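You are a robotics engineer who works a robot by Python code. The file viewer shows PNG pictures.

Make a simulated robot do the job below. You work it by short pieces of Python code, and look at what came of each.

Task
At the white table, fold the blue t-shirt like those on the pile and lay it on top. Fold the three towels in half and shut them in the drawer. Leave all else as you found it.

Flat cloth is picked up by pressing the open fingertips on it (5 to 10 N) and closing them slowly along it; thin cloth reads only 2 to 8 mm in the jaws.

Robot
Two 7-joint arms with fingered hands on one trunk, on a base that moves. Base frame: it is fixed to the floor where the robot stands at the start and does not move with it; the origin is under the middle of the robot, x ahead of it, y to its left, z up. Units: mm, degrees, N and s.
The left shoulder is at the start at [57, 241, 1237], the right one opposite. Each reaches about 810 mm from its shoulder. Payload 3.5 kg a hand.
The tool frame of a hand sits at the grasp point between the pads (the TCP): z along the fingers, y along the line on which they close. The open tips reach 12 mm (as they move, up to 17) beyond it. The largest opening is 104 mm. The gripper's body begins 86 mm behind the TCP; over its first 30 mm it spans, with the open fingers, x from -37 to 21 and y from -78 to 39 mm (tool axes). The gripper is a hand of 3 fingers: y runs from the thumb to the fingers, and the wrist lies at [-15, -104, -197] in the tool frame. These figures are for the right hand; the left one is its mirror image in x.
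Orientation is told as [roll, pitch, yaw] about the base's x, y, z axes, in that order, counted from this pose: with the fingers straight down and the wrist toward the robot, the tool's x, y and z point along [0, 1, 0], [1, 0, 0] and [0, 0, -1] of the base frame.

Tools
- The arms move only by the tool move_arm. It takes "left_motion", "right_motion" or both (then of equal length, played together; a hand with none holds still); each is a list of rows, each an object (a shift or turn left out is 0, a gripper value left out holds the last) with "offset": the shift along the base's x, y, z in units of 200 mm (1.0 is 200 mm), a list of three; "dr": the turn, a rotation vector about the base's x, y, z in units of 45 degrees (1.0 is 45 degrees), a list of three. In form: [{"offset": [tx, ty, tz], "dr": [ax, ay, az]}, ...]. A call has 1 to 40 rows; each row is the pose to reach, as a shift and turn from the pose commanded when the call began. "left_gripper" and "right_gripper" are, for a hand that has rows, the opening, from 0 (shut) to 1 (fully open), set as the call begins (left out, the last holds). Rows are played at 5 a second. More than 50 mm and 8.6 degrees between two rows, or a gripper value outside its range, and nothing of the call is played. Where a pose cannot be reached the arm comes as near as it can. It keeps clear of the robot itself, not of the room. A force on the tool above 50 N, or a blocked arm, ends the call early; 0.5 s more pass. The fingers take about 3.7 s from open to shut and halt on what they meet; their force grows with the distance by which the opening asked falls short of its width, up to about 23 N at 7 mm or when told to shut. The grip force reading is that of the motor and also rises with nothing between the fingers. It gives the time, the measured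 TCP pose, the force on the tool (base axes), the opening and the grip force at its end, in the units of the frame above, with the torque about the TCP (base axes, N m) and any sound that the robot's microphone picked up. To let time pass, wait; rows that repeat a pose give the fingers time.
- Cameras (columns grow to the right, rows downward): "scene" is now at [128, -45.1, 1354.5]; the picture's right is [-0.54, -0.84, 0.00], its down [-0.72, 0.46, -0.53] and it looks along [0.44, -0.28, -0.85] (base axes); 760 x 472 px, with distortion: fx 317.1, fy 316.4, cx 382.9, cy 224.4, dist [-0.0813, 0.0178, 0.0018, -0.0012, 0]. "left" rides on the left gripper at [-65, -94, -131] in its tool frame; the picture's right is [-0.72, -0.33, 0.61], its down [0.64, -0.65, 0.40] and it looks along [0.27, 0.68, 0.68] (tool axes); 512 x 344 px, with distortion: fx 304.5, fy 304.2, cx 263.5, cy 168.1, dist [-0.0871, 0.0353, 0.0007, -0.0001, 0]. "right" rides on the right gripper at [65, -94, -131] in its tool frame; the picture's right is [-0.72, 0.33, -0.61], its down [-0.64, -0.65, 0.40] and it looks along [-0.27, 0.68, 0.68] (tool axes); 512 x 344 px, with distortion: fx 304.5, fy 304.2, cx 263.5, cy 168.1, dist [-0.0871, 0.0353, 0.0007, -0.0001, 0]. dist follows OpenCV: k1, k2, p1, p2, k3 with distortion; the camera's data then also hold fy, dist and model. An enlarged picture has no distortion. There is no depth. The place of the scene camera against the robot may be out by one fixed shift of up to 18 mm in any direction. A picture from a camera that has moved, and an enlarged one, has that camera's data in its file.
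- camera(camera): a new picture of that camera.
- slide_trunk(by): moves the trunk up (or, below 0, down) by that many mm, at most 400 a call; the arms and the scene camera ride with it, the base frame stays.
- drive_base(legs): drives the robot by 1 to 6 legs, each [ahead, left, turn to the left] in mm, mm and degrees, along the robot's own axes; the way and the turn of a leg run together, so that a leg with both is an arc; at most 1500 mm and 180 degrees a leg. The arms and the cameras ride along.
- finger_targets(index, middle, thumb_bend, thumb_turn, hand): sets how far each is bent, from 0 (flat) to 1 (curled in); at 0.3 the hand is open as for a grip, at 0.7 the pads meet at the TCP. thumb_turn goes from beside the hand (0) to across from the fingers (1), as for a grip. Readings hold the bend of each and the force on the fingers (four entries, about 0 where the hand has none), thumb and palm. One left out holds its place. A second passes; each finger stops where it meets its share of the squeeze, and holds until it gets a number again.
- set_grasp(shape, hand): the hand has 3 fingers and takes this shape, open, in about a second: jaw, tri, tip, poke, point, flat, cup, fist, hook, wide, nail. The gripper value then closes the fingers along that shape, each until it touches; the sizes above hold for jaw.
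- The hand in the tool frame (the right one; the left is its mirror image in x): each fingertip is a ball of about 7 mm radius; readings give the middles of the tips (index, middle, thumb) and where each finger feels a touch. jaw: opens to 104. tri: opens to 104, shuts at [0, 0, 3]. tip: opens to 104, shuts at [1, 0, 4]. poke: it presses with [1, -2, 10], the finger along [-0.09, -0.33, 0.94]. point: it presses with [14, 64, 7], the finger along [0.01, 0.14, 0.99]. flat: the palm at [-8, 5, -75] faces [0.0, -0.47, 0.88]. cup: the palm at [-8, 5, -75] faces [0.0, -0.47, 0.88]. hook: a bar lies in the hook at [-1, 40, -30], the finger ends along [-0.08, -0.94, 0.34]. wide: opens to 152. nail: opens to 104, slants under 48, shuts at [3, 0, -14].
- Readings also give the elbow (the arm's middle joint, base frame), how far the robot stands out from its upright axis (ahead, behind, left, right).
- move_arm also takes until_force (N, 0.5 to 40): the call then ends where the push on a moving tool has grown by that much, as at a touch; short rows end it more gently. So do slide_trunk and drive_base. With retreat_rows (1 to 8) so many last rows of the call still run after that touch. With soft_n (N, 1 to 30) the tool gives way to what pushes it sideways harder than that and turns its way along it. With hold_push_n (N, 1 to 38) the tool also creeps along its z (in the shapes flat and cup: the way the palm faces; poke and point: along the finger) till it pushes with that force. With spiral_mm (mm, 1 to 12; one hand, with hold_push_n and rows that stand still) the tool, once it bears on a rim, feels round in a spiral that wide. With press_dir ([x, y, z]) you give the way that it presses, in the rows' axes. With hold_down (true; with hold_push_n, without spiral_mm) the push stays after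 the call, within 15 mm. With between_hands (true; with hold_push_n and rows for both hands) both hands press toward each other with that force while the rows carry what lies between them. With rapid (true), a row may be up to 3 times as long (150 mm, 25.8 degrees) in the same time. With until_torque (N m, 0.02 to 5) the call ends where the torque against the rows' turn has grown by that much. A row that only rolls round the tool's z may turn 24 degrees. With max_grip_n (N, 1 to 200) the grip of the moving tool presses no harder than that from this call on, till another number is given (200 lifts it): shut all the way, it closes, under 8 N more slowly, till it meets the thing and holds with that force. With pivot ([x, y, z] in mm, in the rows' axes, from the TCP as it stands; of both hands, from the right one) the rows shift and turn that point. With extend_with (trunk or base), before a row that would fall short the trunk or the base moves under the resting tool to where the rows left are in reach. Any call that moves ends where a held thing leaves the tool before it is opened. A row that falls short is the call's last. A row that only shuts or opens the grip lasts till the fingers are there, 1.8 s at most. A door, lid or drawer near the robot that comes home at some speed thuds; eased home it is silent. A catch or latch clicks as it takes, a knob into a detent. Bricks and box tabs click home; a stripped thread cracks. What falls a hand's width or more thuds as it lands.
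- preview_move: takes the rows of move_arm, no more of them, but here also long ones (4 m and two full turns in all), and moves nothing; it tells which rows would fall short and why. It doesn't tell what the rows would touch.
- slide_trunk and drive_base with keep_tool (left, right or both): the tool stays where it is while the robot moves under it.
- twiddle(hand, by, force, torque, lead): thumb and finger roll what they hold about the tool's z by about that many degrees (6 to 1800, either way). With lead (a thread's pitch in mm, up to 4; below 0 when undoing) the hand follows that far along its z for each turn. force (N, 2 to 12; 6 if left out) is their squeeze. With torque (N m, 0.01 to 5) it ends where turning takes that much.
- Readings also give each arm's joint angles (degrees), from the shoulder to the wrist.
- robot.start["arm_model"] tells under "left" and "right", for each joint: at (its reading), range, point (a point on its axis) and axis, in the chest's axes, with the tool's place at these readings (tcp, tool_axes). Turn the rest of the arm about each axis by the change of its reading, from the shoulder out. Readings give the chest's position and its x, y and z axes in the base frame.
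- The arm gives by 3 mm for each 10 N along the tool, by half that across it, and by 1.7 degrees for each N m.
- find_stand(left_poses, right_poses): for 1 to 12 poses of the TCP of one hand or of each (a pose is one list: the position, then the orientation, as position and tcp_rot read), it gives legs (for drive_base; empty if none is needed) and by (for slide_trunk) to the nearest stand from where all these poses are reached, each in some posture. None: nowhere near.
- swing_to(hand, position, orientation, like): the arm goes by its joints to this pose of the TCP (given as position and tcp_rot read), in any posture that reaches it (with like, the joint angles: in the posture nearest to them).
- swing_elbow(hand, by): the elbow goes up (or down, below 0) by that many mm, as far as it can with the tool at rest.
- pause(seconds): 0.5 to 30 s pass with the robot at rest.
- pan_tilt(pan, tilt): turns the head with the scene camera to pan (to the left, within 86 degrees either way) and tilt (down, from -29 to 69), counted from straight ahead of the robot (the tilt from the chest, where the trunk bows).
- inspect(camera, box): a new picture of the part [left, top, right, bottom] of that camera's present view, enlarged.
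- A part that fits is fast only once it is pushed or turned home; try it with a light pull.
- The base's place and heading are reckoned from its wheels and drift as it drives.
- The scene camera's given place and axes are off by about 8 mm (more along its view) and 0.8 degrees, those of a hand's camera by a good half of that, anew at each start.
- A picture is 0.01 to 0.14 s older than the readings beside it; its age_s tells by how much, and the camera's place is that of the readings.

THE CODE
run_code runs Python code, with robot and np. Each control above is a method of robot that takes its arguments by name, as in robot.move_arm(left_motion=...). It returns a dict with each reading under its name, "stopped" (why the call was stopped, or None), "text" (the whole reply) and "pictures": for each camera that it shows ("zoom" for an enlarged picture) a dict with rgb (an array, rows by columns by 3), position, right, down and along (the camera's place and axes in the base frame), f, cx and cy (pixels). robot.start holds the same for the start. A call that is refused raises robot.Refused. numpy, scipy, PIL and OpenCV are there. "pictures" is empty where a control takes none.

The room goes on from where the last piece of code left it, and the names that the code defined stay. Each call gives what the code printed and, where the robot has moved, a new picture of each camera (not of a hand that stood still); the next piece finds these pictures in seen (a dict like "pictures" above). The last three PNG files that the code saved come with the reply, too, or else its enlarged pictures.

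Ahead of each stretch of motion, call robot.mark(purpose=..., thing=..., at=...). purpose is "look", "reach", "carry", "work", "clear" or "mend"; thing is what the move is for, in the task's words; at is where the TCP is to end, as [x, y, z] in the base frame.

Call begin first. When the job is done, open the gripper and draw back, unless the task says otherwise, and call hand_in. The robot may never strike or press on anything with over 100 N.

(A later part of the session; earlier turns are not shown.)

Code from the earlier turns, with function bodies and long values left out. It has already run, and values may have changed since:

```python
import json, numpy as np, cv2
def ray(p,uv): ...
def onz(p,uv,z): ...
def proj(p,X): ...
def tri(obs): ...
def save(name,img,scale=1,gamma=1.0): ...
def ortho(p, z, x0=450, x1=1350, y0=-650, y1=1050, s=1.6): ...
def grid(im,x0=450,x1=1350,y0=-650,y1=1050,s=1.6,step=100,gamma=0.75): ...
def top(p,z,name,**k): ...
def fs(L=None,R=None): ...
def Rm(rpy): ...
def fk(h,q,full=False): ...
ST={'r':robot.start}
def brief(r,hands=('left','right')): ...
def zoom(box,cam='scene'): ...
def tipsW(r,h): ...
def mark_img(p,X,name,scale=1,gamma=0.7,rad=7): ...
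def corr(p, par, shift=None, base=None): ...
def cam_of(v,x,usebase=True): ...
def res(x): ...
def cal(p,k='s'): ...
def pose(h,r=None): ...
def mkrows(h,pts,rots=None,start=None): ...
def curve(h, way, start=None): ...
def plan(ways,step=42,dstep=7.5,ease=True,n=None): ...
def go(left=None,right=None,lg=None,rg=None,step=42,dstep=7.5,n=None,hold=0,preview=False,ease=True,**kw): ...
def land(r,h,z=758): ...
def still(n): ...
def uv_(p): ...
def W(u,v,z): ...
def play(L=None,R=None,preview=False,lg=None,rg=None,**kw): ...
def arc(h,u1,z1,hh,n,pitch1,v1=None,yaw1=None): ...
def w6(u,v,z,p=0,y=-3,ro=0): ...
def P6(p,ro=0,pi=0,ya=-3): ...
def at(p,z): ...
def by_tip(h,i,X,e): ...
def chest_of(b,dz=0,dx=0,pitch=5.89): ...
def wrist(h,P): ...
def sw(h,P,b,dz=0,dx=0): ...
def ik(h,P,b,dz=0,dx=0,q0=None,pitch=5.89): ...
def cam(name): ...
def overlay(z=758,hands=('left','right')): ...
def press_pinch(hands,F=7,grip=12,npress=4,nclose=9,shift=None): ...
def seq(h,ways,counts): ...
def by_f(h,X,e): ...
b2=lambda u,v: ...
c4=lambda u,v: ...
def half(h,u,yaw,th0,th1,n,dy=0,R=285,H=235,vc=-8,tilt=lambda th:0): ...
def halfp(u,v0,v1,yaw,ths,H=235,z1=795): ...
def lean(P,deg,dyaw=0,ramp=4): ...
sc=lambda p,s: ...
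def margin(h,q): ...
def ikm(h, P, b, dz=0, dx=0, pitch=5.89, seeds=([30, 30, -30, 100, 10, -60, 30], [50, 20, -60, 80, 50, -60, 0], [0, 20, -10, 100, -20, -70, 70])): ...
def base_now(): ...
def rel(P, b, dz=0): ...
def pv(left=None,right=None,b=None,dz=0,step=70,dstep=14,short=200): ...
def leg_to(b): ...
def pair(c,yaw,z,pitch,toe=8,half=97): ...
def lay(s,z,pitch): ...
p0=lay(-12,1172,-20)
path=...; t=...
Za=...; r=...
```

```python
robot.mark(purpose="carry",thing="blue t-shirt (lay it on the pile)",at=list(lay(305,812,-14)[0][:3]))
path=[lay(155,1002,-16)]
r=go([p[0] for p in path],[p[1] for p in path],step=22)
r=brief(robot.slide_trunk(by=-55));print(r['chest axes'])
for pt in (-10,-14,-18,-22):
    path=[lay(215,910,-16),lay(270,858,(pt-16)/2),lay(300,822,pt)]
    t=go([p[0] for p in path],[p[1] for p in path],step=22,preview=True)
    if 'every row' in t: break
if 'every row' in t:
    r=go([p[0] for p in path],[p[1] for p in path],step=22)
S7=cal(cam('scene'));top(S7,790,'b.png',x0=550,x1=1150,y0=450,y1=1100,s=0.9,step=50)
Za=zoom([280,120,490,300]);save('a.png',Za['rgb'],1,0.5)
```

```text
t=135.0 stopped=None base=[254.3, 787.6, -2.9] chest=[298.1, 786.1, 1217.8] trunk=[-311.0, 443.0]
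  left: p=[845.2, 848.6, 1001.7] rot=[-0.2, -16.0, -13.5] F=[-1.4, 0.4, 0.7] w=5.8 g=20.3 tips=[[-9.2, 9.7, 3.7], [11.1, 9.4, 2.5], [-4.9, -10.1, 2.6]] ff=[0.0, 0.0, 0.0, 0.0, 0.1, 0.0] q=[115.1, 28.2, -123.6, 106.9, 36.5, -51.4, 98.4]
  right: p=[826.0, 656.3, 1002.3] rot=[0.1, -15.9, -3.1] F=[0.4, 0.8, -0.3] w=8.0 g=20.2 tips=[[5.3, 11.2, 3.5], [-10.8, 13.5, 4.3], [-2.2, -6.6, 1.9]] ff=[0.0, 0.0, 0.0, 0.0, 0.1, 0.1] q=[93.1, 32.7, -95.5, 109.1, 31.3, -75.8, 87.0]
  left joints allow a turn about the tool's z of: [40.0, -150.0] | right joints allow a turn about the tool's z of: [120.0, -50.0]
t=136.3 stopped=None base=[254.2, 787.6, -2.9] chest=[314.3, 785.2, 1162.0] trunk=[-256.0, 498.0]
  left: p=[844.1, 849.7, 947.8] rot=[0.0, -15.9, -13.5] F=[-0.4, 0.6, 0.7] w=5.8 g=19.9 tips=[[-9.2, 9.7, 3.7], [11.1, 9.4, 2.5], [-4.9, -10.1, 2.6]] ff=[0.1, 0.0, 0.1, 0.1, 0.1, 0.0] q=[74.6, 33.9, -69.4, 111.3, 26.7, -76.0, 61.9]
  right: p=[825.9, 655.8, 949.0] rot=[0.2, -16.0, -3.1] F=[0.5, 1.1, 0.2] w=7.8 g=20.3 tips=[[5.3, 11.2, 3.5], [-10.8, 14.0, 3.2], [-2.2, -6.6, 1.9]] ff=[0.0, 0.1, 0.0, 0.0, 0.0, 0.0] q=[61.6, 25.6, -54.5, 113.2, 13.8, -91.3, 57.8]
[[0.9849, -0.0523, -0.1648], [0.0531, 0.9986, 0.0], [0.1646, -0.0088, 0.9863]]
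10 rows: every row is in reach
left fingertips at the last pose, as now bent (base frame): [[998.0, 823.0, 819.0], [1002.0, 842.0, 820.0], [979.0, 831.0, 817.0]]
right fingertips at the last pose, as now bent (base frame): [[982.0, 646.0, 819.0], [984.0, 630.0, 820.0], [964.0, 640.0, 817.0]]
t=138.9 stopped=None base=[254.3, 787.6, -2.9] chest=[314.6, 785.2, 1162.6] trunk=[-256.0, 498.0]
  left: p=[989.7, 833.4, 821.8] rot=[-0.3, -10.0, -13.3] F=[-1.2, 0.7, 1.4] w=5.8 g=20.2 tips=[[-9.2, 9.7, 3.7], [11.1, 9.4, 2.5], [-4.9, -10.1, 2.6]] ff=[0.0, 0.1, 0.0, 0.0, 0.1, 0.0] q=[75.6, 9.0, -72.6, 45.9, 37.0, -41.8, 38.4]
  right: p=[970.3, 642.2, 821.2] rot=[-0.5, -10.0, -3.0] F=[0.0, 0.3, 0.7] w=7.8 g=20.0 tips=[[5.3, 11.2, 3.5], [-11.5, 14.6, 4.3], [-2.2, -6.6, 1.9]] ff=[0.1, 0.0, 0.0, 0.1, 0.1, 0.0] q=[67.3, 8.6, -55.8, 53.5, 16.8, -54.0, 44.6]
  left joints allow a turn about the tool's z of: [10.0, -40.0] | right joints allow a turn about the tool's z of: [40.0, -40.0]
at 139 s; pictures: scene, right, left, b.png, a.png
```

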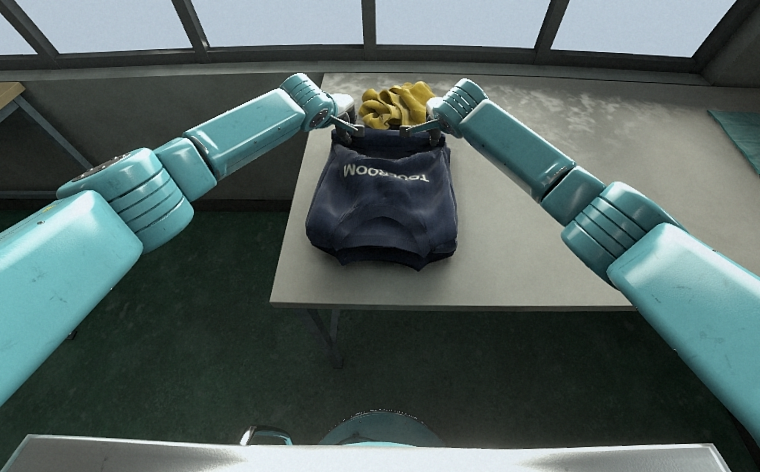

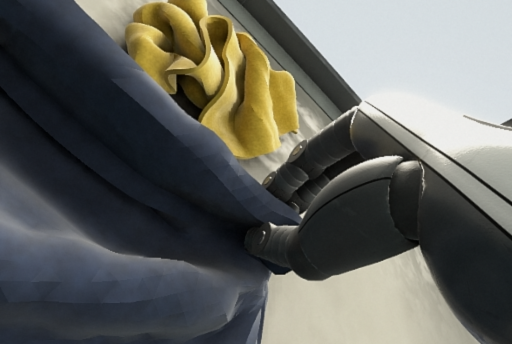

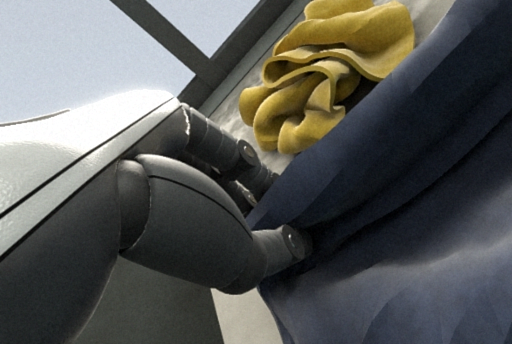

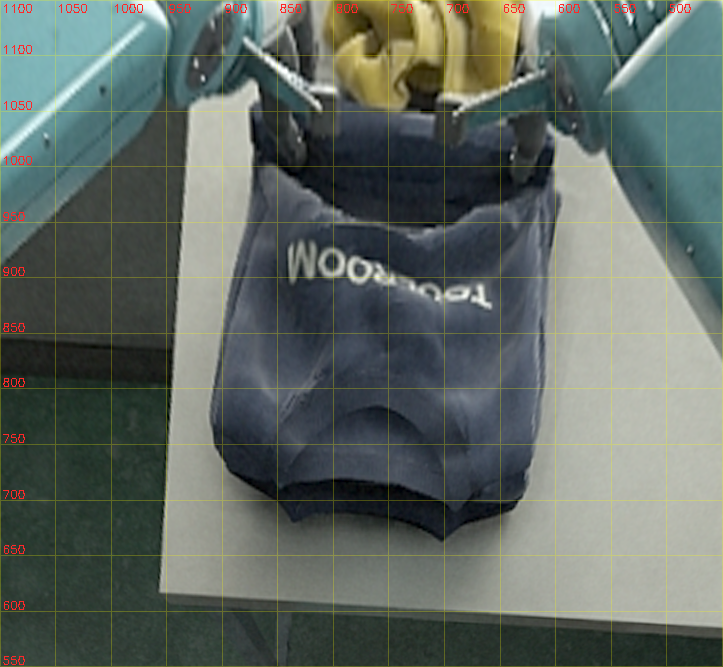

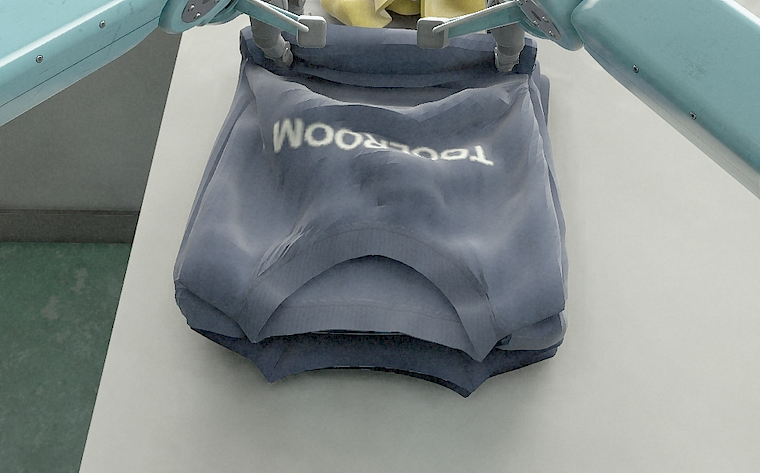

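```python
path=[lay(308,811,-10)]
r=go([p[0] for p in path],[p[1] for p in path],step=10)
robot.mark(purpose="clear",thing="blue t-shirt",at=list(lay(345,822,-22)[0][:3]))
ss=[308,309,314,321,328,335,342];zz=[811,811,812,813,815,817,819];pp=[-10,-10,-12,-14,-16,-18,-20]
P=[lay(s,z,p) for s,z,p in zip(ss,zz,pp)]
t=play([p[0] for p in P],[p[1] for p in P],preview=True)
if 'every row' in t:
    r=play([p[0] for p in P],[p[1] for p in P],lg=0.45,rg=0.45)
Za=zoom([280,110,490,290]);save('a.png',Za['rgb'],1,0.5)
```

```text
t=143.3 stopped=None base=[254.3, 787.6, -2.9] chest=[314.5, 785.2, 1162.6] trunk=[-256.0, 498.0]
  left: p=[996.6, 834.9, 810.4] rot=[0.3, -9.9, -13.8] F=[-0.9, -0.3, 1.7] w=5.8 g=19.5 tips=[[-9.2, 9.7, 3.7], [11.1, 9.4, 2.5], [-5.3, -10.1, 2.9]] ff=[0.1, 0.0, 0.0, 0.0, 0.0, 0.1] q=[75.7, 6.0, -72.4, 38.7, 39.0, -38.2, 34.2]
  right: p=[978.5, 639.7, 810.5] rot=[0.0, -10.0, -3.2] F=[-1.0, 1.1, 1.5] w=7.8 g=20.2 tips=[[5.3, 11.2, 3.5], [-11.5, 14.6, 4.3], [-2.2, -6.6, 1.9]] ff=[0.0, 0.1, 0.0, 0.1, 0.0, 0.0] q=[68.0, 6.7, -55.5, 47.4, 17.4, -49.9, 43.4]
  left joints allow a turn about the tool's z of: [10.0, -30.0] | right joints allow a turn about the tool's z of: [30.0, -30.0]
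every row is in reach
left fingertips at the last pose, as now bent (base frame): [[1039.0, 819.0, 819.0], [1043.0, 839.0, 820.0], [1021.0, 826.0, 813.0]]
right fingertips at the last pose, as now bent (base frame): [[1024.0, 643.0, 820.0], [1026.0, 626.0, 820.0], [1006.0, 637.0, 814.0]]
t=145.5 stopped=None base=[254.3, 787.6, -2.9] chest=[314.7, 785.2, 1162.6] trunk=[-256.0, 498.0]
  left: p=[1030.9, 830.6, 818.9] rot=[0.1, -19.9, -13.5] F=[-1.2, 0.7, 1.4] w=47.0 g=0.0 tips=[[-6.0, 31.2, 3.0], [11.4, 31.2, 3.7], [0.1, -31.1, 3.1]] ff=[0.0, 0.0, 0.0, 0.0, 0.0, 0.0] q=[75.7, 1.1, -71.8, 27.1, 31.6, -24.0, 38.0]
  right: p=[1011.8, 638.2, 818.2] rot=[0.0, -19.6, -3.2] F=[-0.1, 0.4, 0.4] w=47.4 g=0.0 tips=[[6.4, 30.9, 4.0], [-10.2, 31.0, 4.1], [-0.2, -31.3, 2.8]] ff=[0.0, 0.1, 0.0, 0.1, 0.0, 0.0] q=[68.7, 3.8, -55.8, 39.4, 6.9, -38.0, 50.5]
  left joints allow a turn about the tool's z of: [0.0, -20.0] | right joints allow a turn about the tool's z of: [30.0, -20.0]
at 146 s; pictures: scene, right, left, a.png
```

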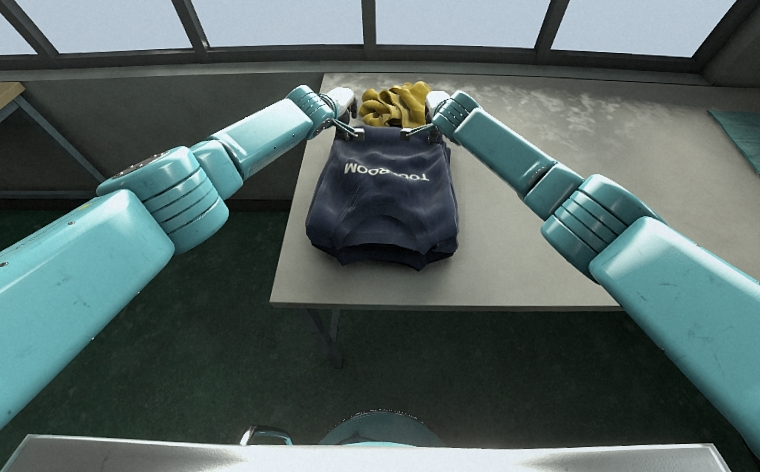

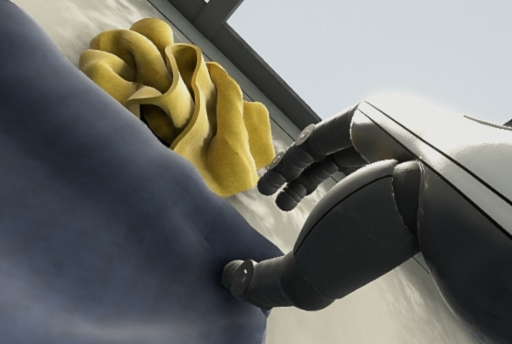

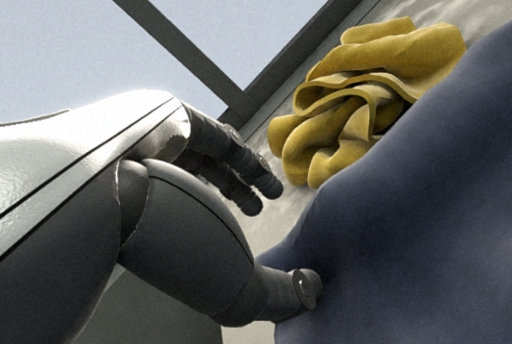

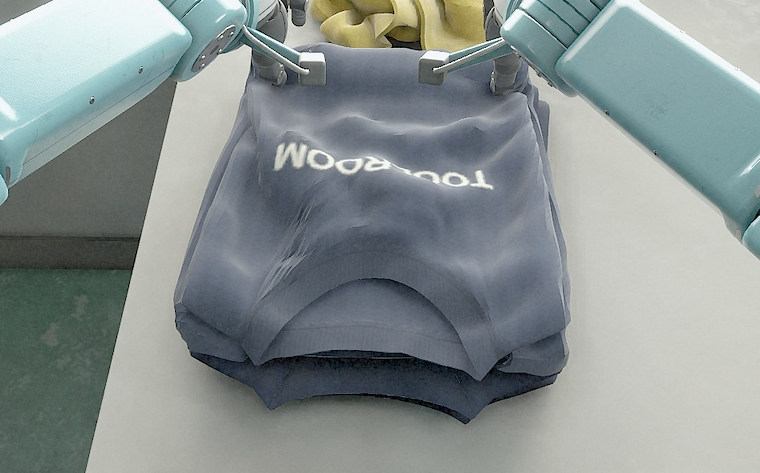

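```python
pl,el=pose('left');pr,er=pose('right')
LW=[np.r_[pl+[-3,0,25],el],[990,880,930,0,-18,-20]];RW=[np.r_[pr+[-3,0,25],er],[975,570,930,0,-18,10]]
t=go(LW,RW,step=35,preview=True)
if 'every row' in t:
    robot.mark(purpose="clear",thing="blue t-shirt",at=[990,880,930])
    r=go(LW,RW,step=35)
S8=cal(cam('scene'));top(S8,800,'b.png',x0=550,x1=1400,y0=450,y1=1100,s=1.1,step=50)
Za=zoom([280,110,490,290]);save('a.png',Za['rgb'],1,0.5)
Zy=zoom([335,65,462,145]);save('c.png',Zy['rgb'],1,0.7)
```

```text
6 rows: every row is in reach
left fingertips at the last pose, as now bent (base frame): [[1017.0, 864.0, 936.0], [1022.0, 880.0, 936.0], [963.0, 889.0, 918.0]]
right fingertips at the last pose, as now bent (base frame): [[1004.0, 581.0, 936.0], [1007.0, 564.0, 936.0], [947.0, 565.0, 918.0]]
t=150.5 stopped=None base=[254.3, 787.6, -2.9] chest=[314.8, 785.3, 1162.6] trunk=[-256.0, 498.0]
  left: p=[990.4, 879.9, 929.7] rot=[-0.2, -18.2, -19.6] F=[-0.6, 0.5, 0.5] w=47.4 g=0.1 tips=[[-6.0, 31.2, 3.0], [11.4, 31.2, 3.7], [-0.5, -32.5, 2.9]] ff=[0.1, 0.0, 0.0, 0.0, 0.0, 0.1] q=[80.7, 26.4, -71.2, 70.1, 42.6, -44.1, 35.1]
  right: p=[975.5, 569.2, 930.5] rot=[-0.1, -18.7, 10.0] F=[0.2, 0.4, 0.5] w=46.7 g=0.1 tips=[[6.4, 30.9, 4.0], [-10.2, 31.0, 4.1], [-0.2, -31.3, 2.8]] ff=[0.0, 0.0, 0.0, 0.0, 0.0, 0.0] q=[71.5, 28.1, -54.2, 72.2, 37.5, -49.4, 26.3]
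  left joints allow a turn about the tool's z of: [20.0, -90.0] | right joints allow a turn about the tool's z of: [90.0, -50.0]
at 150 s; pictures: scene, right, left, b.png, a.png, c.png
```

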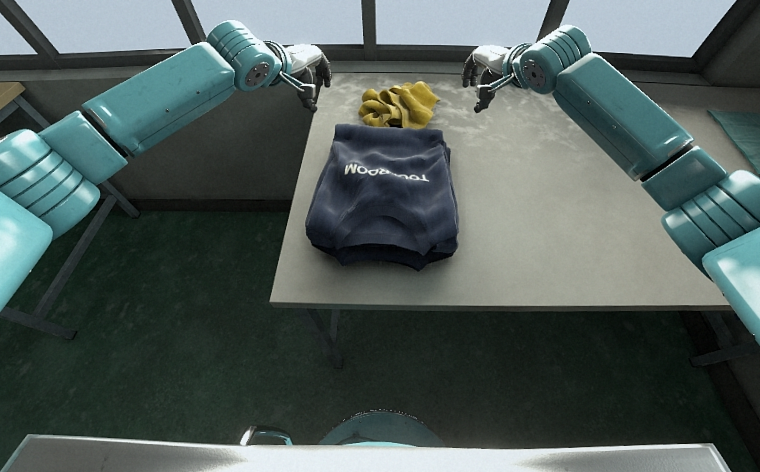

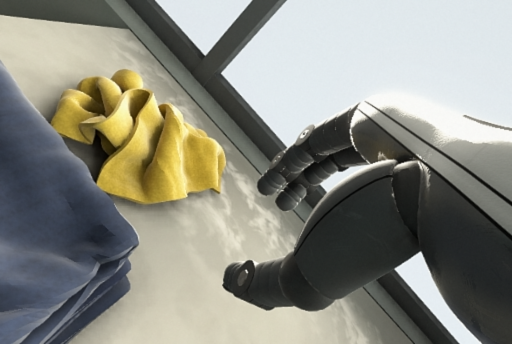

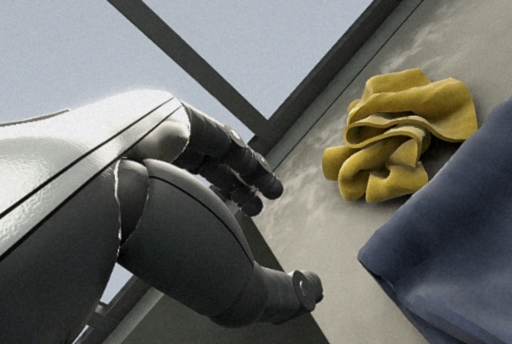

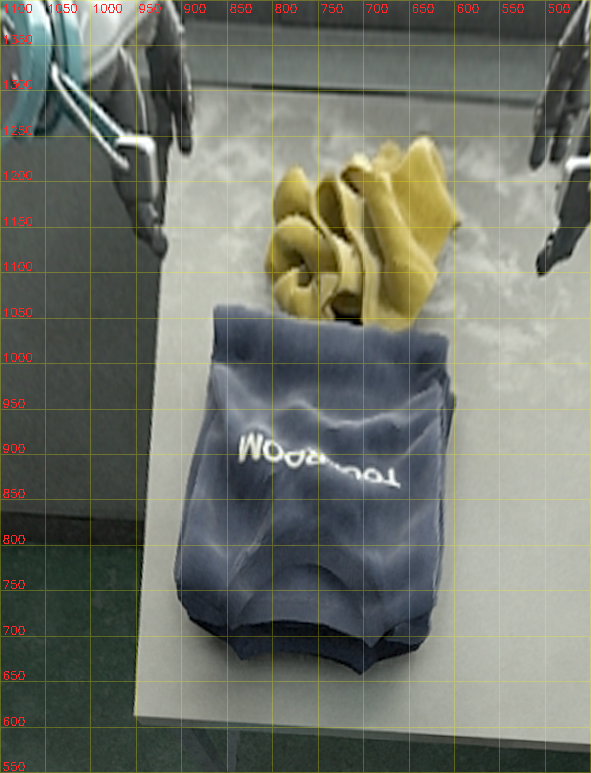

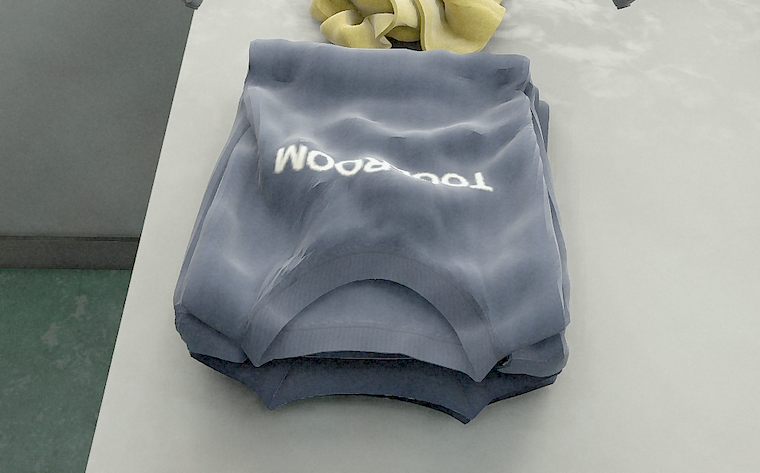

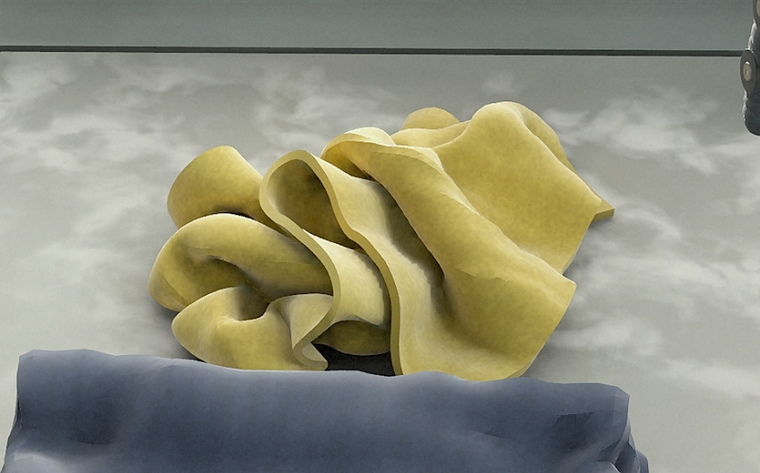

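```python
ZR=cal(zoom([30,55,250,215],'right'),'r');ZL=cal(zoom([305,55,505,215],'left'),'l');ZY=cal(Zy)
save('a.png',ZR['rgb'],2,0.7);save('b.png',ZL['rgb'],2,0.7)
```

```text
at 150 s; pictures: a.png, b.png
```

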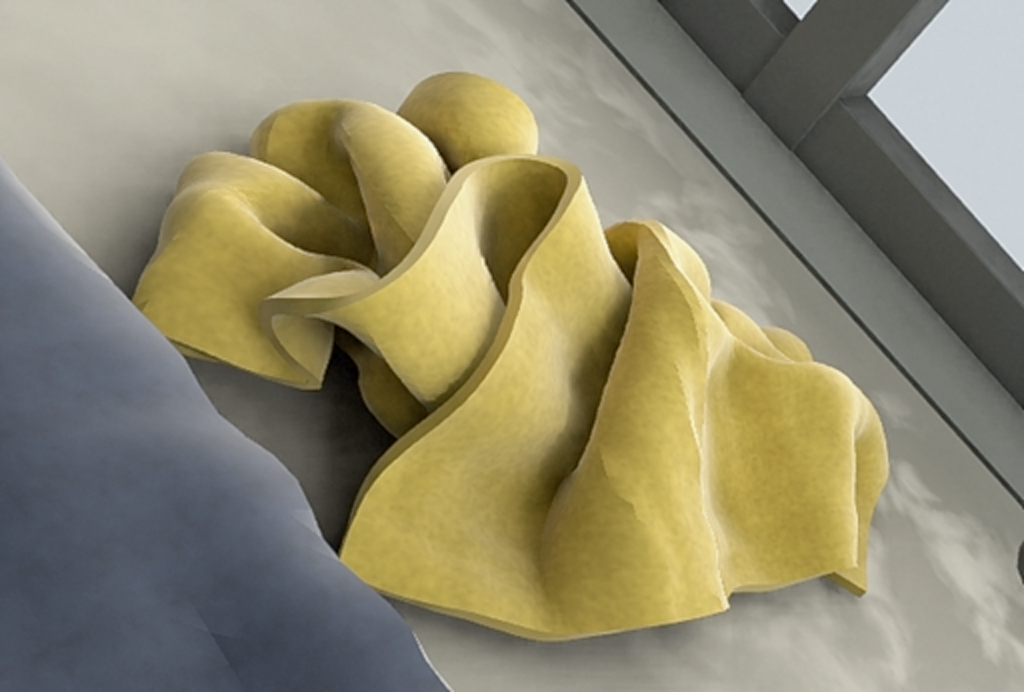

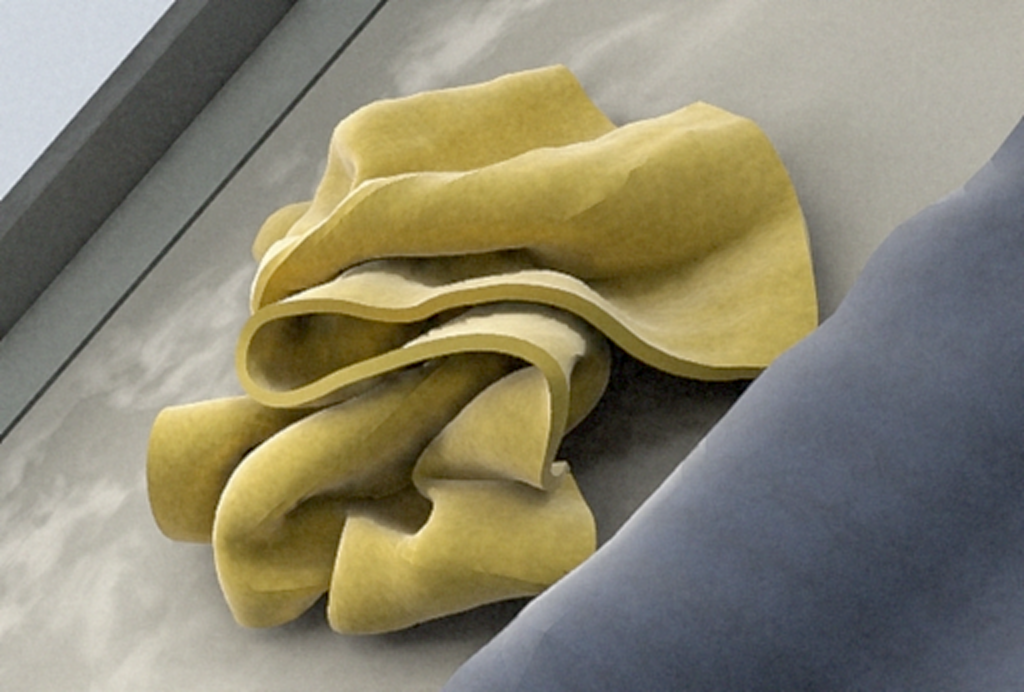

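```python
ST['cx']=57
print(base_now())
for n,a,b,c in(('pleat1 tip',(728,608),(700,103),(574,284)),('C3',(865,595),None,(612,212)),('edge bend',(550,638),(800,200),(520,375))):
    obs=[(ZR,sc(a,2)),(ZY,c)]+([(ZL,sc(b,2))] if b else []);print(n,tri(obs))
print(fs([[1100,686,764,0,0,-30]]))
bt=[415,470,-6]
print(pv([[1090,690,850,0,0,-30],[1100,686,764,0,0,-30],[1090,600,900,0,-10,-25],[950,450,1130,0,-25,-20]],None,bt))
```

```text
[257.88 788.33  -3.04]
pleat1 tip (array([1136.3,  609.5,  773.4]), [2.4, 0.6, 2.2])
C3 (array([1226.5,  575.7,  751.2]), [0.8, 0.8])
edge bend (array([1091.6,  637.7,  760.7]), [2.0, 3.3, 1.5])
([[225.0, -75.0, 0.0]], -100.0)
[3, 5, 8, 13] every row is in reach
at 150 s; pictures: scene
```

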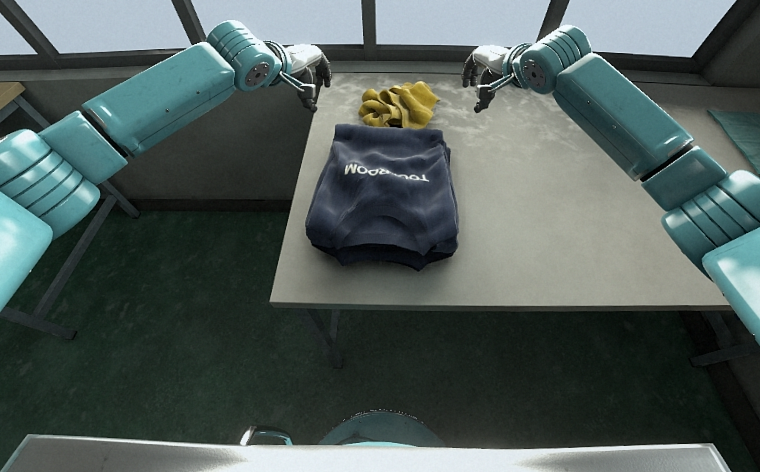

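```python
ZA8=cal(Za)
robot.mark(purpose="reach",thing="yellow towel",at=[1150,520,930])
r=brief(robot.drive_base(legs=[leg_to(bt)]));print(base_now())
S9=cal(cam('scene'));Zp=cal(zoom([60,110,330,330]));save('a.png',Zp['rgb'],1.3,0.55)
```

```text
t=153.2 stopped=None base=[414.8, 477.0, -5.5] chest=[471.1, 469.8, 1162.6] trunk=[-257.0, 497.0]
  left: p=[1149.9, 535.6, 929.1] rot=[-0.2, -18.3, -22.5] F=[-1.2, 0.3, 1.9] w=47.4 g=0.0 tips=[[-6.0, 31.2, 3.0], [11.4, 31.2, 3.7], [-0.5, -32.5, 2.9]] ff=[0.1, 0.0, 0.1, 0.1, 0.0, 0.1] q=[80.6, 26.6, -71.3, 70.0, 43.1, -43.8, 34.5]
  right: p=[1122.0, 226.2, 930.0] rot=[0.0, -18.6, 7.5] F=[0.3, 1.0, 0.4] w=46.7 g=0.1 tips=[[6.4, 30.9, 4.0], [-10.2, 31.0, 4.1], [-0.2, -31.3, 2.8]] ff=[0.1, 0.1, 0.0, 0.0, 0.1, 0.0] q=[71.5, 27.9, -54.2, 72.1, 37.3, -49.5, 26.5]
[414.36 475.28  -5.51]
at 153 s; pictures: scene, right, left, a.png
```

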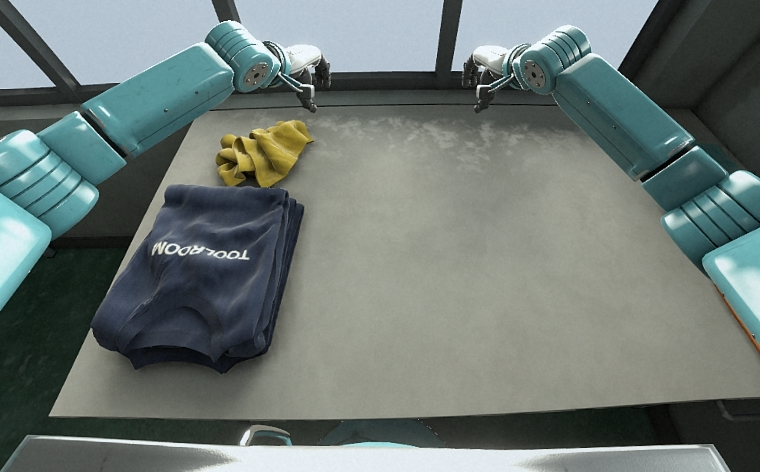

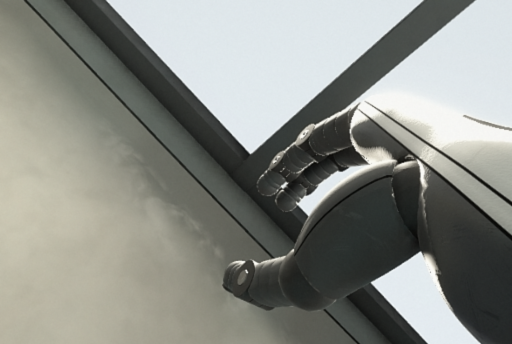

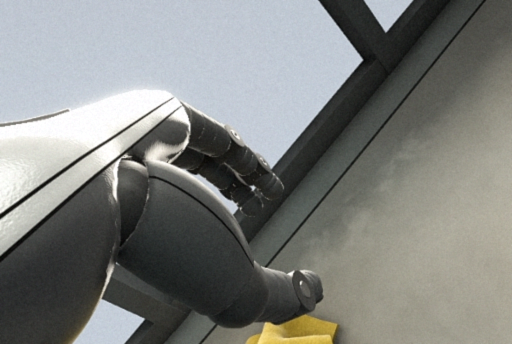

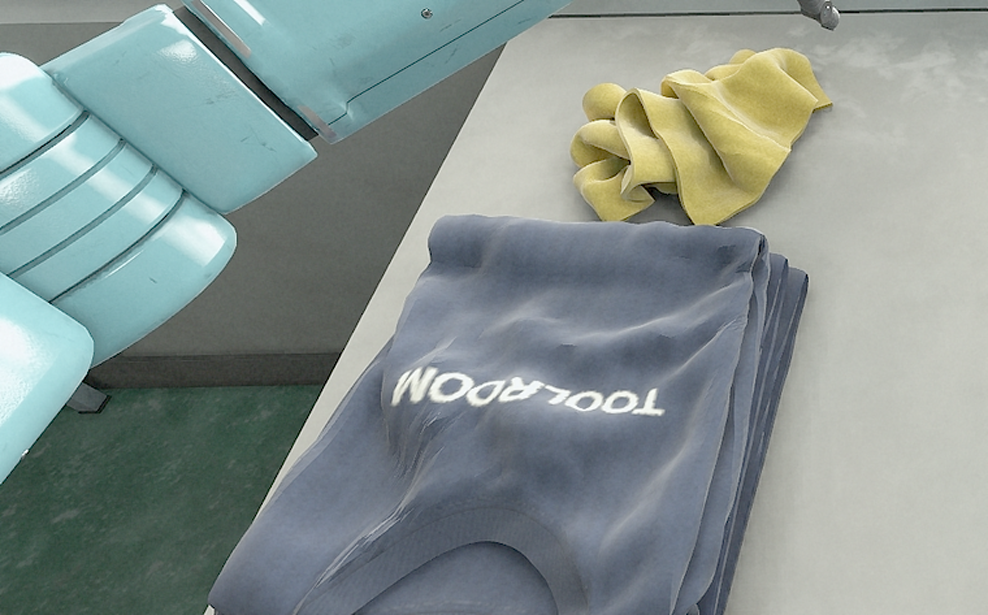

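```python
Zq=cal(zoom([75,175,325,385]));save('a.png',Zq['rgb'],1.3,0.55)
def sweep(pA,pB,x0,x1,y0,y1,zs,s=2.0,win=11):
    best=None
    for z in zs:
        ims=[]
        for p in (pA,pB):
            g=cv2.cvtColor(ortho(p,z,x0,x1,y0,y1,s),cv2.COLOR_RGB2GRAY).astype(np.float32);g=np.log(g+5)
            g=cv2.GaussianBlur(g,(0,0),0.8);ims.append(g-cv2.blur(g,(win,win)))
        a,b=ims;bl=lambda v:cv2.blur(v,(win+4,win+4))
        n=bl(a*b)/np.sqrt(bl(a*a)*bl(b*b)+1e-9)
        if best is None: best=n.copy();Z=np.full(n.shape,z,float)
        else: m=n>best;best[m]=n[m];Z[m]=z
    return Z,best
Z,q=sweep(ZA8,Zq,660,1070,590,930,np.arange(755,860,2.))
for i in range(5,Z.shape[0],12):
    print(int(1070-i*2),' '.join(f'{Z[i,j]:4.0f}' if q[i,j]>0.7 else '   .' for j in range(5,Z.shape[1],12)))
print('    ',' '.join(f'{930-j*2:4d}' for j in range(5,Z.shape[1],12)))
top(Zq,800,'b.png',x0=600,x1=1150,y0=540,y1=1000,s=0.8,step=50)
```

```text
1060  859  859  859  815  779    .  769    .  759  755    .    .    .    .
1036    .    .    .  821  819    .    .    .    .    .    .    .    .    .
1012    .    .    .  811  821    .    .  813  809  809    .    .    .    .
988    .    .  807  809  809  815  817  813  817  819  815  813    .    .
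964    .    .  807    .  807  807  811  809  807  813  801  805  807    .
940    .    .    .    .    .  811  815  813  813  811  811  809  811    .
916    .    .    .    .    .    .  817  817  819  815  817  817  811    .
892    .    .    .    .  833    .  825  827  821  813  811  813  813    .
868    .    .    .  841  833  833  829  829  817  815  815  817    .    .
844    .    .    .  809    .  829  829  829  785  819  817  817  815    .
820    .  835    .    .    .  821  823  827  827  823  815  827  815    .
796    .    .    .    .  819  819  819  819  819  817    .  821  817    .
772    .    .    .  819  819  807  803  805  809  819  823  829    .  781
748    .    .    .  821  811  803  801  805  807    .  821  831    .  777
724    .    .    .    .  797  799  803  805  805    .  821  827    .  775
700  759  787  773  769  755  759  795  805  803  805  813  805  773  771
676    .    .    .    .    .  765  765  761  765  765  757  761  757    .
      920  896  872  848  824  800  776  752  728  704  680  656  632  608
at 153 s; pictures: a.png, b.png
```

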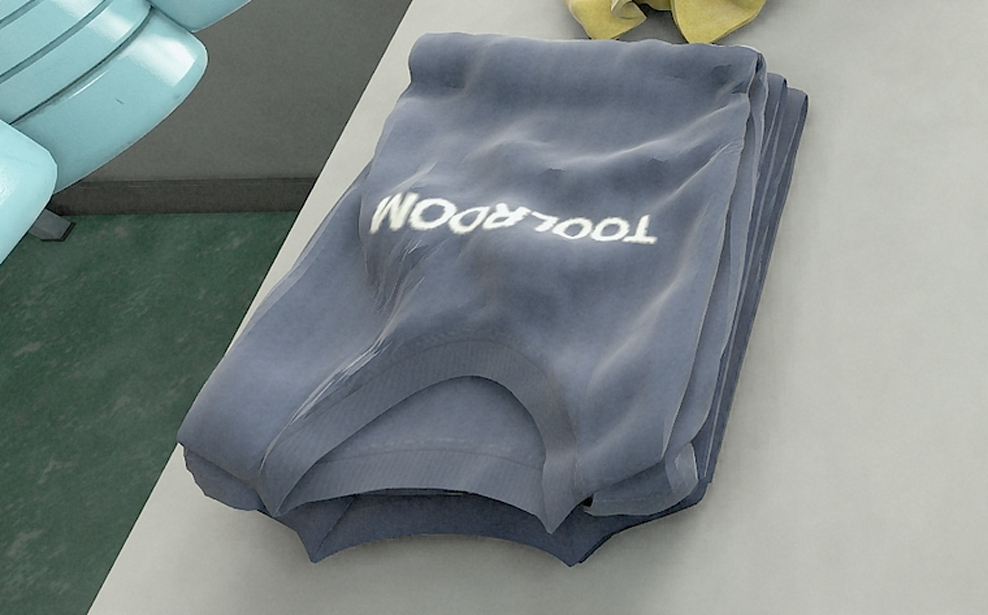

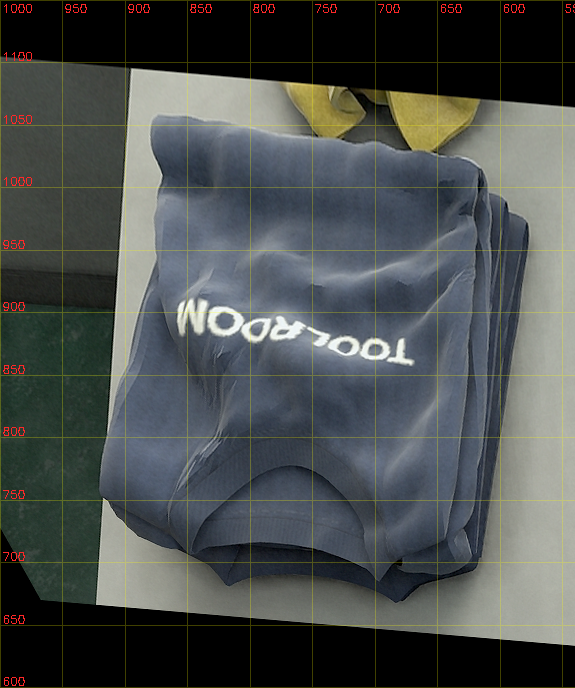

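```python
LW=[[1120,630,900,0,-8,-27],[1100,682,835,0,0,-30]]
t=go(LW,preview=True)
if 'every row' in t:
    robot.mark(purpose="reach",thing="yellow towel (corner)",at=[1100,682,835])
    r=go(LW,lg=0.48)
    overlay(760,('left',))
    print(tri([(Zp,sc((831,104),1.3)),(ZY,(612,212))]))
```

```text
6 rows: every row is in reach
left fingertips at the last pose, as now bent (base frame): [[1124.0, 661.0, 832.0], [1132.0, 676.0, 832.0], [1072.0, 698.0, 833.0]]
t=155.4 stopped=None base=[415.0, 476.8, -5.5] chest=[471.1, 469.2, 1163.2] trunk=[-257.0, 497.0]
  left: p=[1100.0, 681.1, 835.7] rot=[0.0, -0.1, -30.0] F=[-0.6, 0.1, 0.3] w=48.8 g=0.0 tips=[[-5.9, 32.0, 3.9], [11.2, 32.6, 3.9], [-0.5, -32.5, 2.9]] ff=[0.0, 0.0, 0.1, 0.0, 0.1, 0.1] q=[76.1, 39.8, -72.7, 65.0, 74.1, -47.2, -1.6]
  left joints allow a turn about the tool's z of: [30.0, -110.0]
(array([1217. ,  577.9,  756.9]), [0.2, 0.2])
at 155 s; pictures: scene, left, left.png
```

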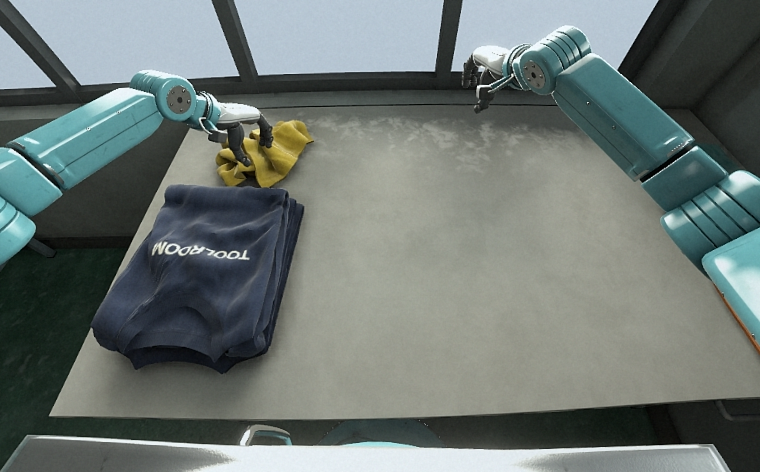

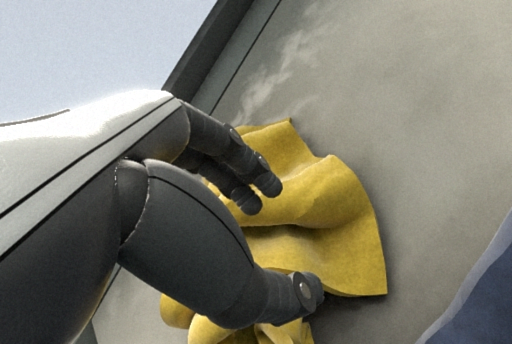

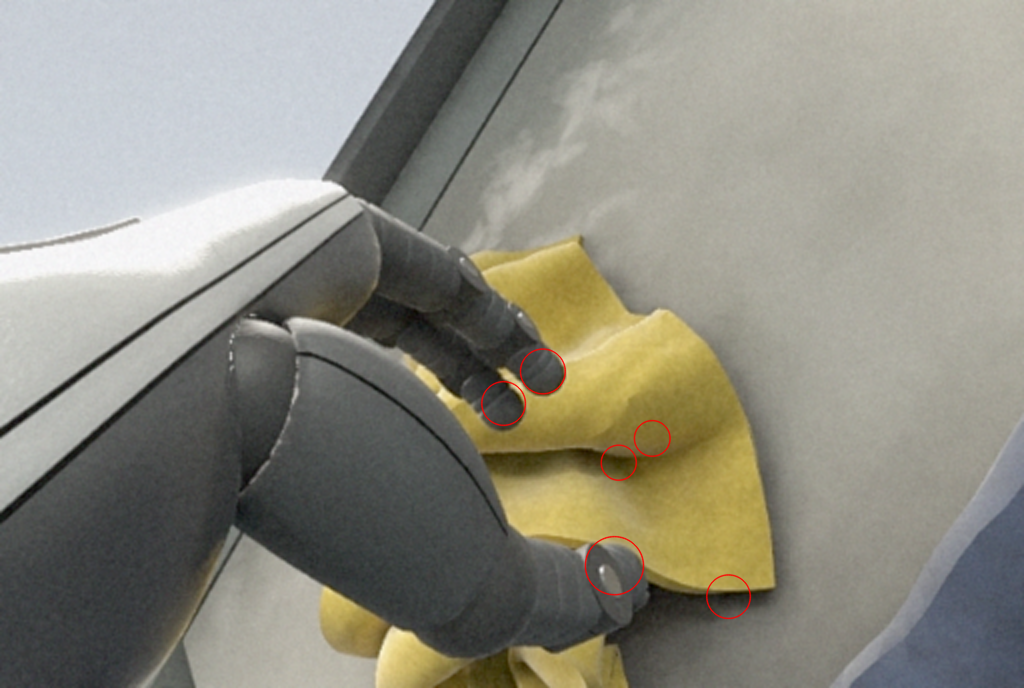

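```python
Lc=cal(cam('left'),'l')
print(onz(Lc,[(387,293),(380,235),(345,294),(370,210),(325,235),(300,225)],756).tolist())
top(Lc,756,'a.png',x0=1000,x1=1250,y0=540,y1=800,s=0.35,step=25)
```

```text
[[1060.9, 686.9, 756.0], [1081.5, 654.2, 756.0], [1086.0, 701.9, 756.0], [1096.2, 640.2, 756.0], [1121.3, 671.5, 756.0], [1147.2, 673.6, 756.0]]
at 155 s; pictures: a.png
```

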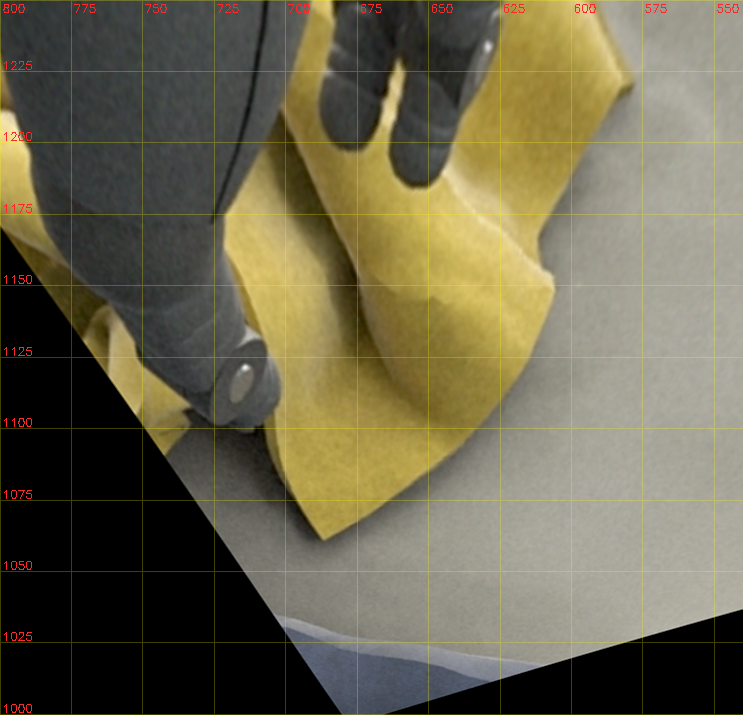

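```python
robot.mark(purpose="reach",thing="yellow towel (corner)",at=[1093,678,766])
r=go([[1094,679,800,0,0,-22],[1093,678,769,0,0,-20]],step=22,lg=0.40)
robot.mark(purpose="work",thing="yellow towel (pinch corner)",at=[1093,678,765])
r=press_pinch(('left',),F=7,grip=15,npress=5,nclose=6)
a=zoom([180,130,400,330],'left')
```

```text
t=156.8 stopped=None base=[415.0, 476.8, -5.5] chest=[471.1, 469.3, 1163.2] trunk=[-257.0, 497.0]
  left: p=[1092.6, 677.9, 769.2] rot=[-0.1, -0.1, -20.1] F=[-0.5, 0.8, 1.0] w=41.9 g=0.1 tips=[[-6.2, 28.1, 4.0], [10.7, 28.1, 3.7], [-0.3, -29.3, 3.1]] ff=[0.1, 0.0, 0.1, 0.0, 0.0, 0.1] q=[69.7, 37.1, -74.4, 63.6, 60.3, -40.7, 16.4]
  left joints allow a turn about the tool's z of: [40.0, -90.0]
t=158.1 stopped=None base=[415.0, 476.8, -5.5] chest=[470.6, 469.2, 1163.3] trunk=[-257.0, 497.0]
  left: p=[1093.2, 677.7, 763.9] rot=[0.0, -0.5, -20.2] F=[-1.1, 0.5, 6.3] w=42.1 g=0.1 tips=[[-6.3, 27.2, 4.2], [10.3, 27.2, 3.5], [-0.3, -29.3, 3.1]] ff=[0.0, 0.0, 0.0, 0.0, 0.0, 0.1] q=[69.1, 36.6, -74.3, 62.7, 60.0, -39.7, 16.0]
  left joints allow a turn about the tool's z of: [40.0, -90.0]
t=161.9 stopped=None base=[415.0, 476.8, -5.5] chest=[470.6, 469.0, 1163.2] trunk=[-257.0, 497.0]
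  left: p=[1093.7, 677.2, 764.5] rot=[-0.1, -0.4, -20.2] F=[-0.5, -0.9, 7.2] w=0.0 g=14.6 tips=[[-3.5, 6.5, 3.8], [10.7, 6.3, 4.1], [0.6, -11.2, 4.5]] ff=[0.0, 0.1, 0.0, 0.0, 0.0, 0.0] q=[69.1, 36.5, -74.2, 62.4, 60.3, -39.8, 15.6]
  left joints allow a turn about the tool's z of: [40.0, -90.0]
at 162 s; pictures: scene, left, 323_zoom.png
```

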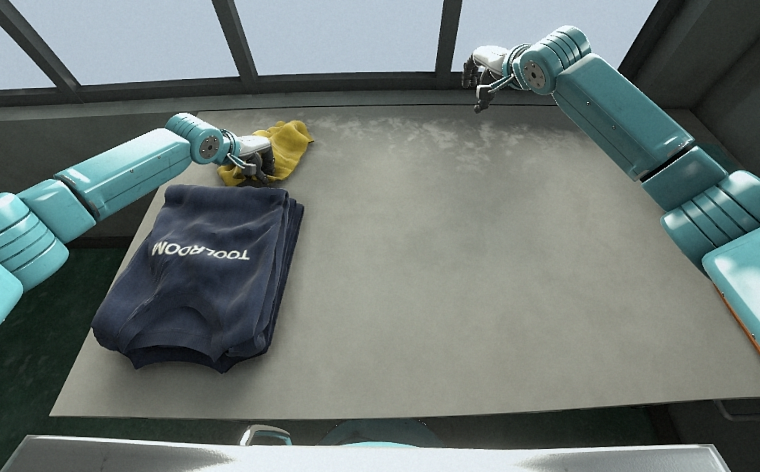

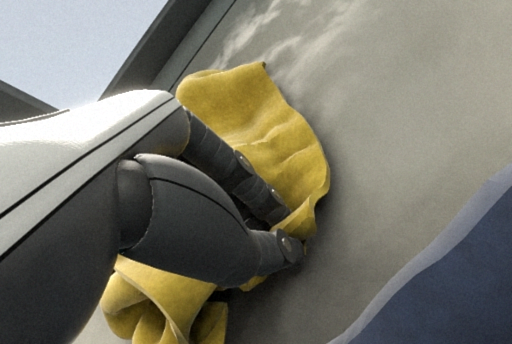

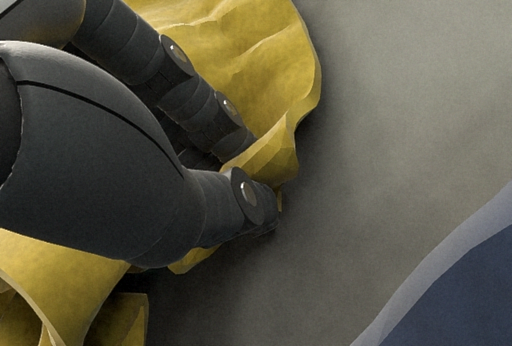

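```python
LW=[[1100,660,810,0,-4,-20],[1115,540,930,0,-14,-20],[1070,440,1070,0,-22,-22],[940,420,1175,0,-28,-25]]
RW=[[1100,215,930,0,-20,12],[1020,170,925,0,-27,32],[940,150,915,0,-34,52],[880,160,905,0,-40,68]]
t=go(LW,RW,step=36,preview=True)
if 'every row' in t:
    robot.mark(purpose="carry",thing="yellow towel (lift to shake it out)",at=LW[-1][:3])
    r=go(LW,RW,step=36)
```

```text
17 rows: every row is in reach
left fingertips at the last pose, as now bent (base frame): [[944.0, 415.0, 1170.0], [950.0, 428.0, 1170.0], [932.0, 426.0, 1162.0]]
right fingertips at the last pose, as now bent (base frame): [[884.0, 188.0, 922.0], [900.0, 181.0, 922.0], [872.0, 141.0, 883.0]]
t=166.3 stopped=None base=[415.0, 476.8, -5.5] chest=[471.3, 469.2, 1162.8] trunk=[-257.0, 497.0]
  left: p=[938.6, 421.7, 1170.6] rot=[0.1, -27.2, -24.6] F=[0.3, 0.1, 0.9] w=0.0 g=15.1 tips=[[-3.8, 6.4, 5.5], [11.3, 6.7, 4.7], [1.7, -11.0, 4.4]] ff=[0.0, 0.1, 0.0, 0.0, 0.0, 0.0] q=[99.5, 20.3, -61.6, 115.9, 40.9, -92.3, 62.8]
  right: p=[879.8, 160.4, 904.7] rot=[0.0, -40.0, 67.8] F=[0.9, 1.5, 1.0] w=46.7 g=0.1 tips=[[6.4, 30.9, 4.0], [-10.2, 31.0, 4.1], [-0.2, -31.3, 2.8]] ff=[0.1, 0.1, 0.0, 0.1, 0.0, 0.0] q=[33.9, 58.1, -27.8, 84.1, 138.1, -64.4, -86.5]
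  left joints allow a turn about the tool's z of: [210.0, -120.0] | right joints allow a turn about the tool's z of: [50.0, -120.0]
at 166 s; pictures: scene, right, left
```

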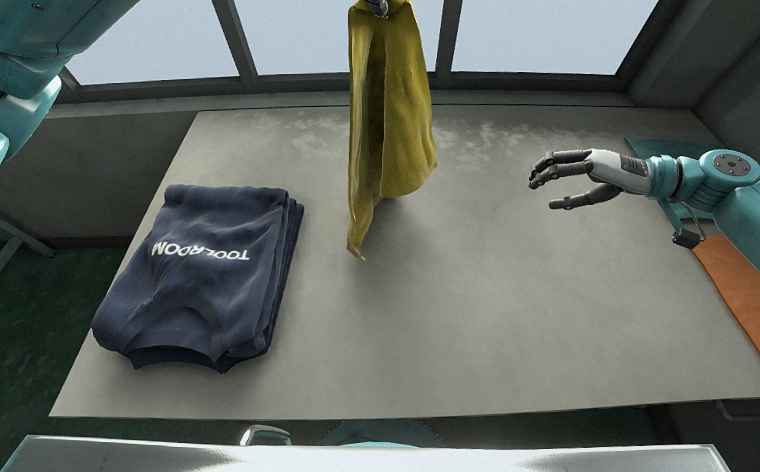

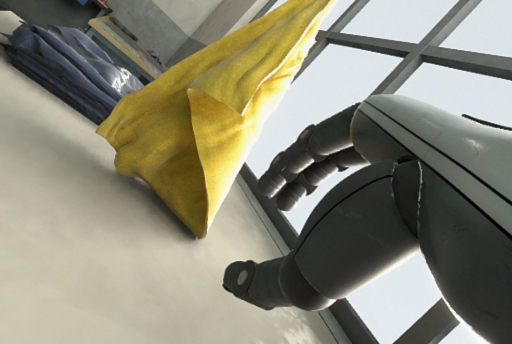

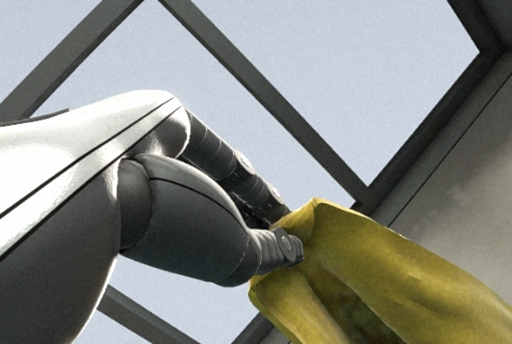

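```python
Zs=cal(zoom([290,0,500,275]));Zr=cal(zoom([60,0,350,260],'right'),'r')
save('a.png',Zs['rgb'],1.4,0.6);save('b.png',Zr['rgb'],2,0.8);print(Zs['rgb'].shape,Zr['rgb'].shape)
```

```text
(473, 760, 3) (346, 512, 3)
at 169 s; pictures: a.png, b.png
```

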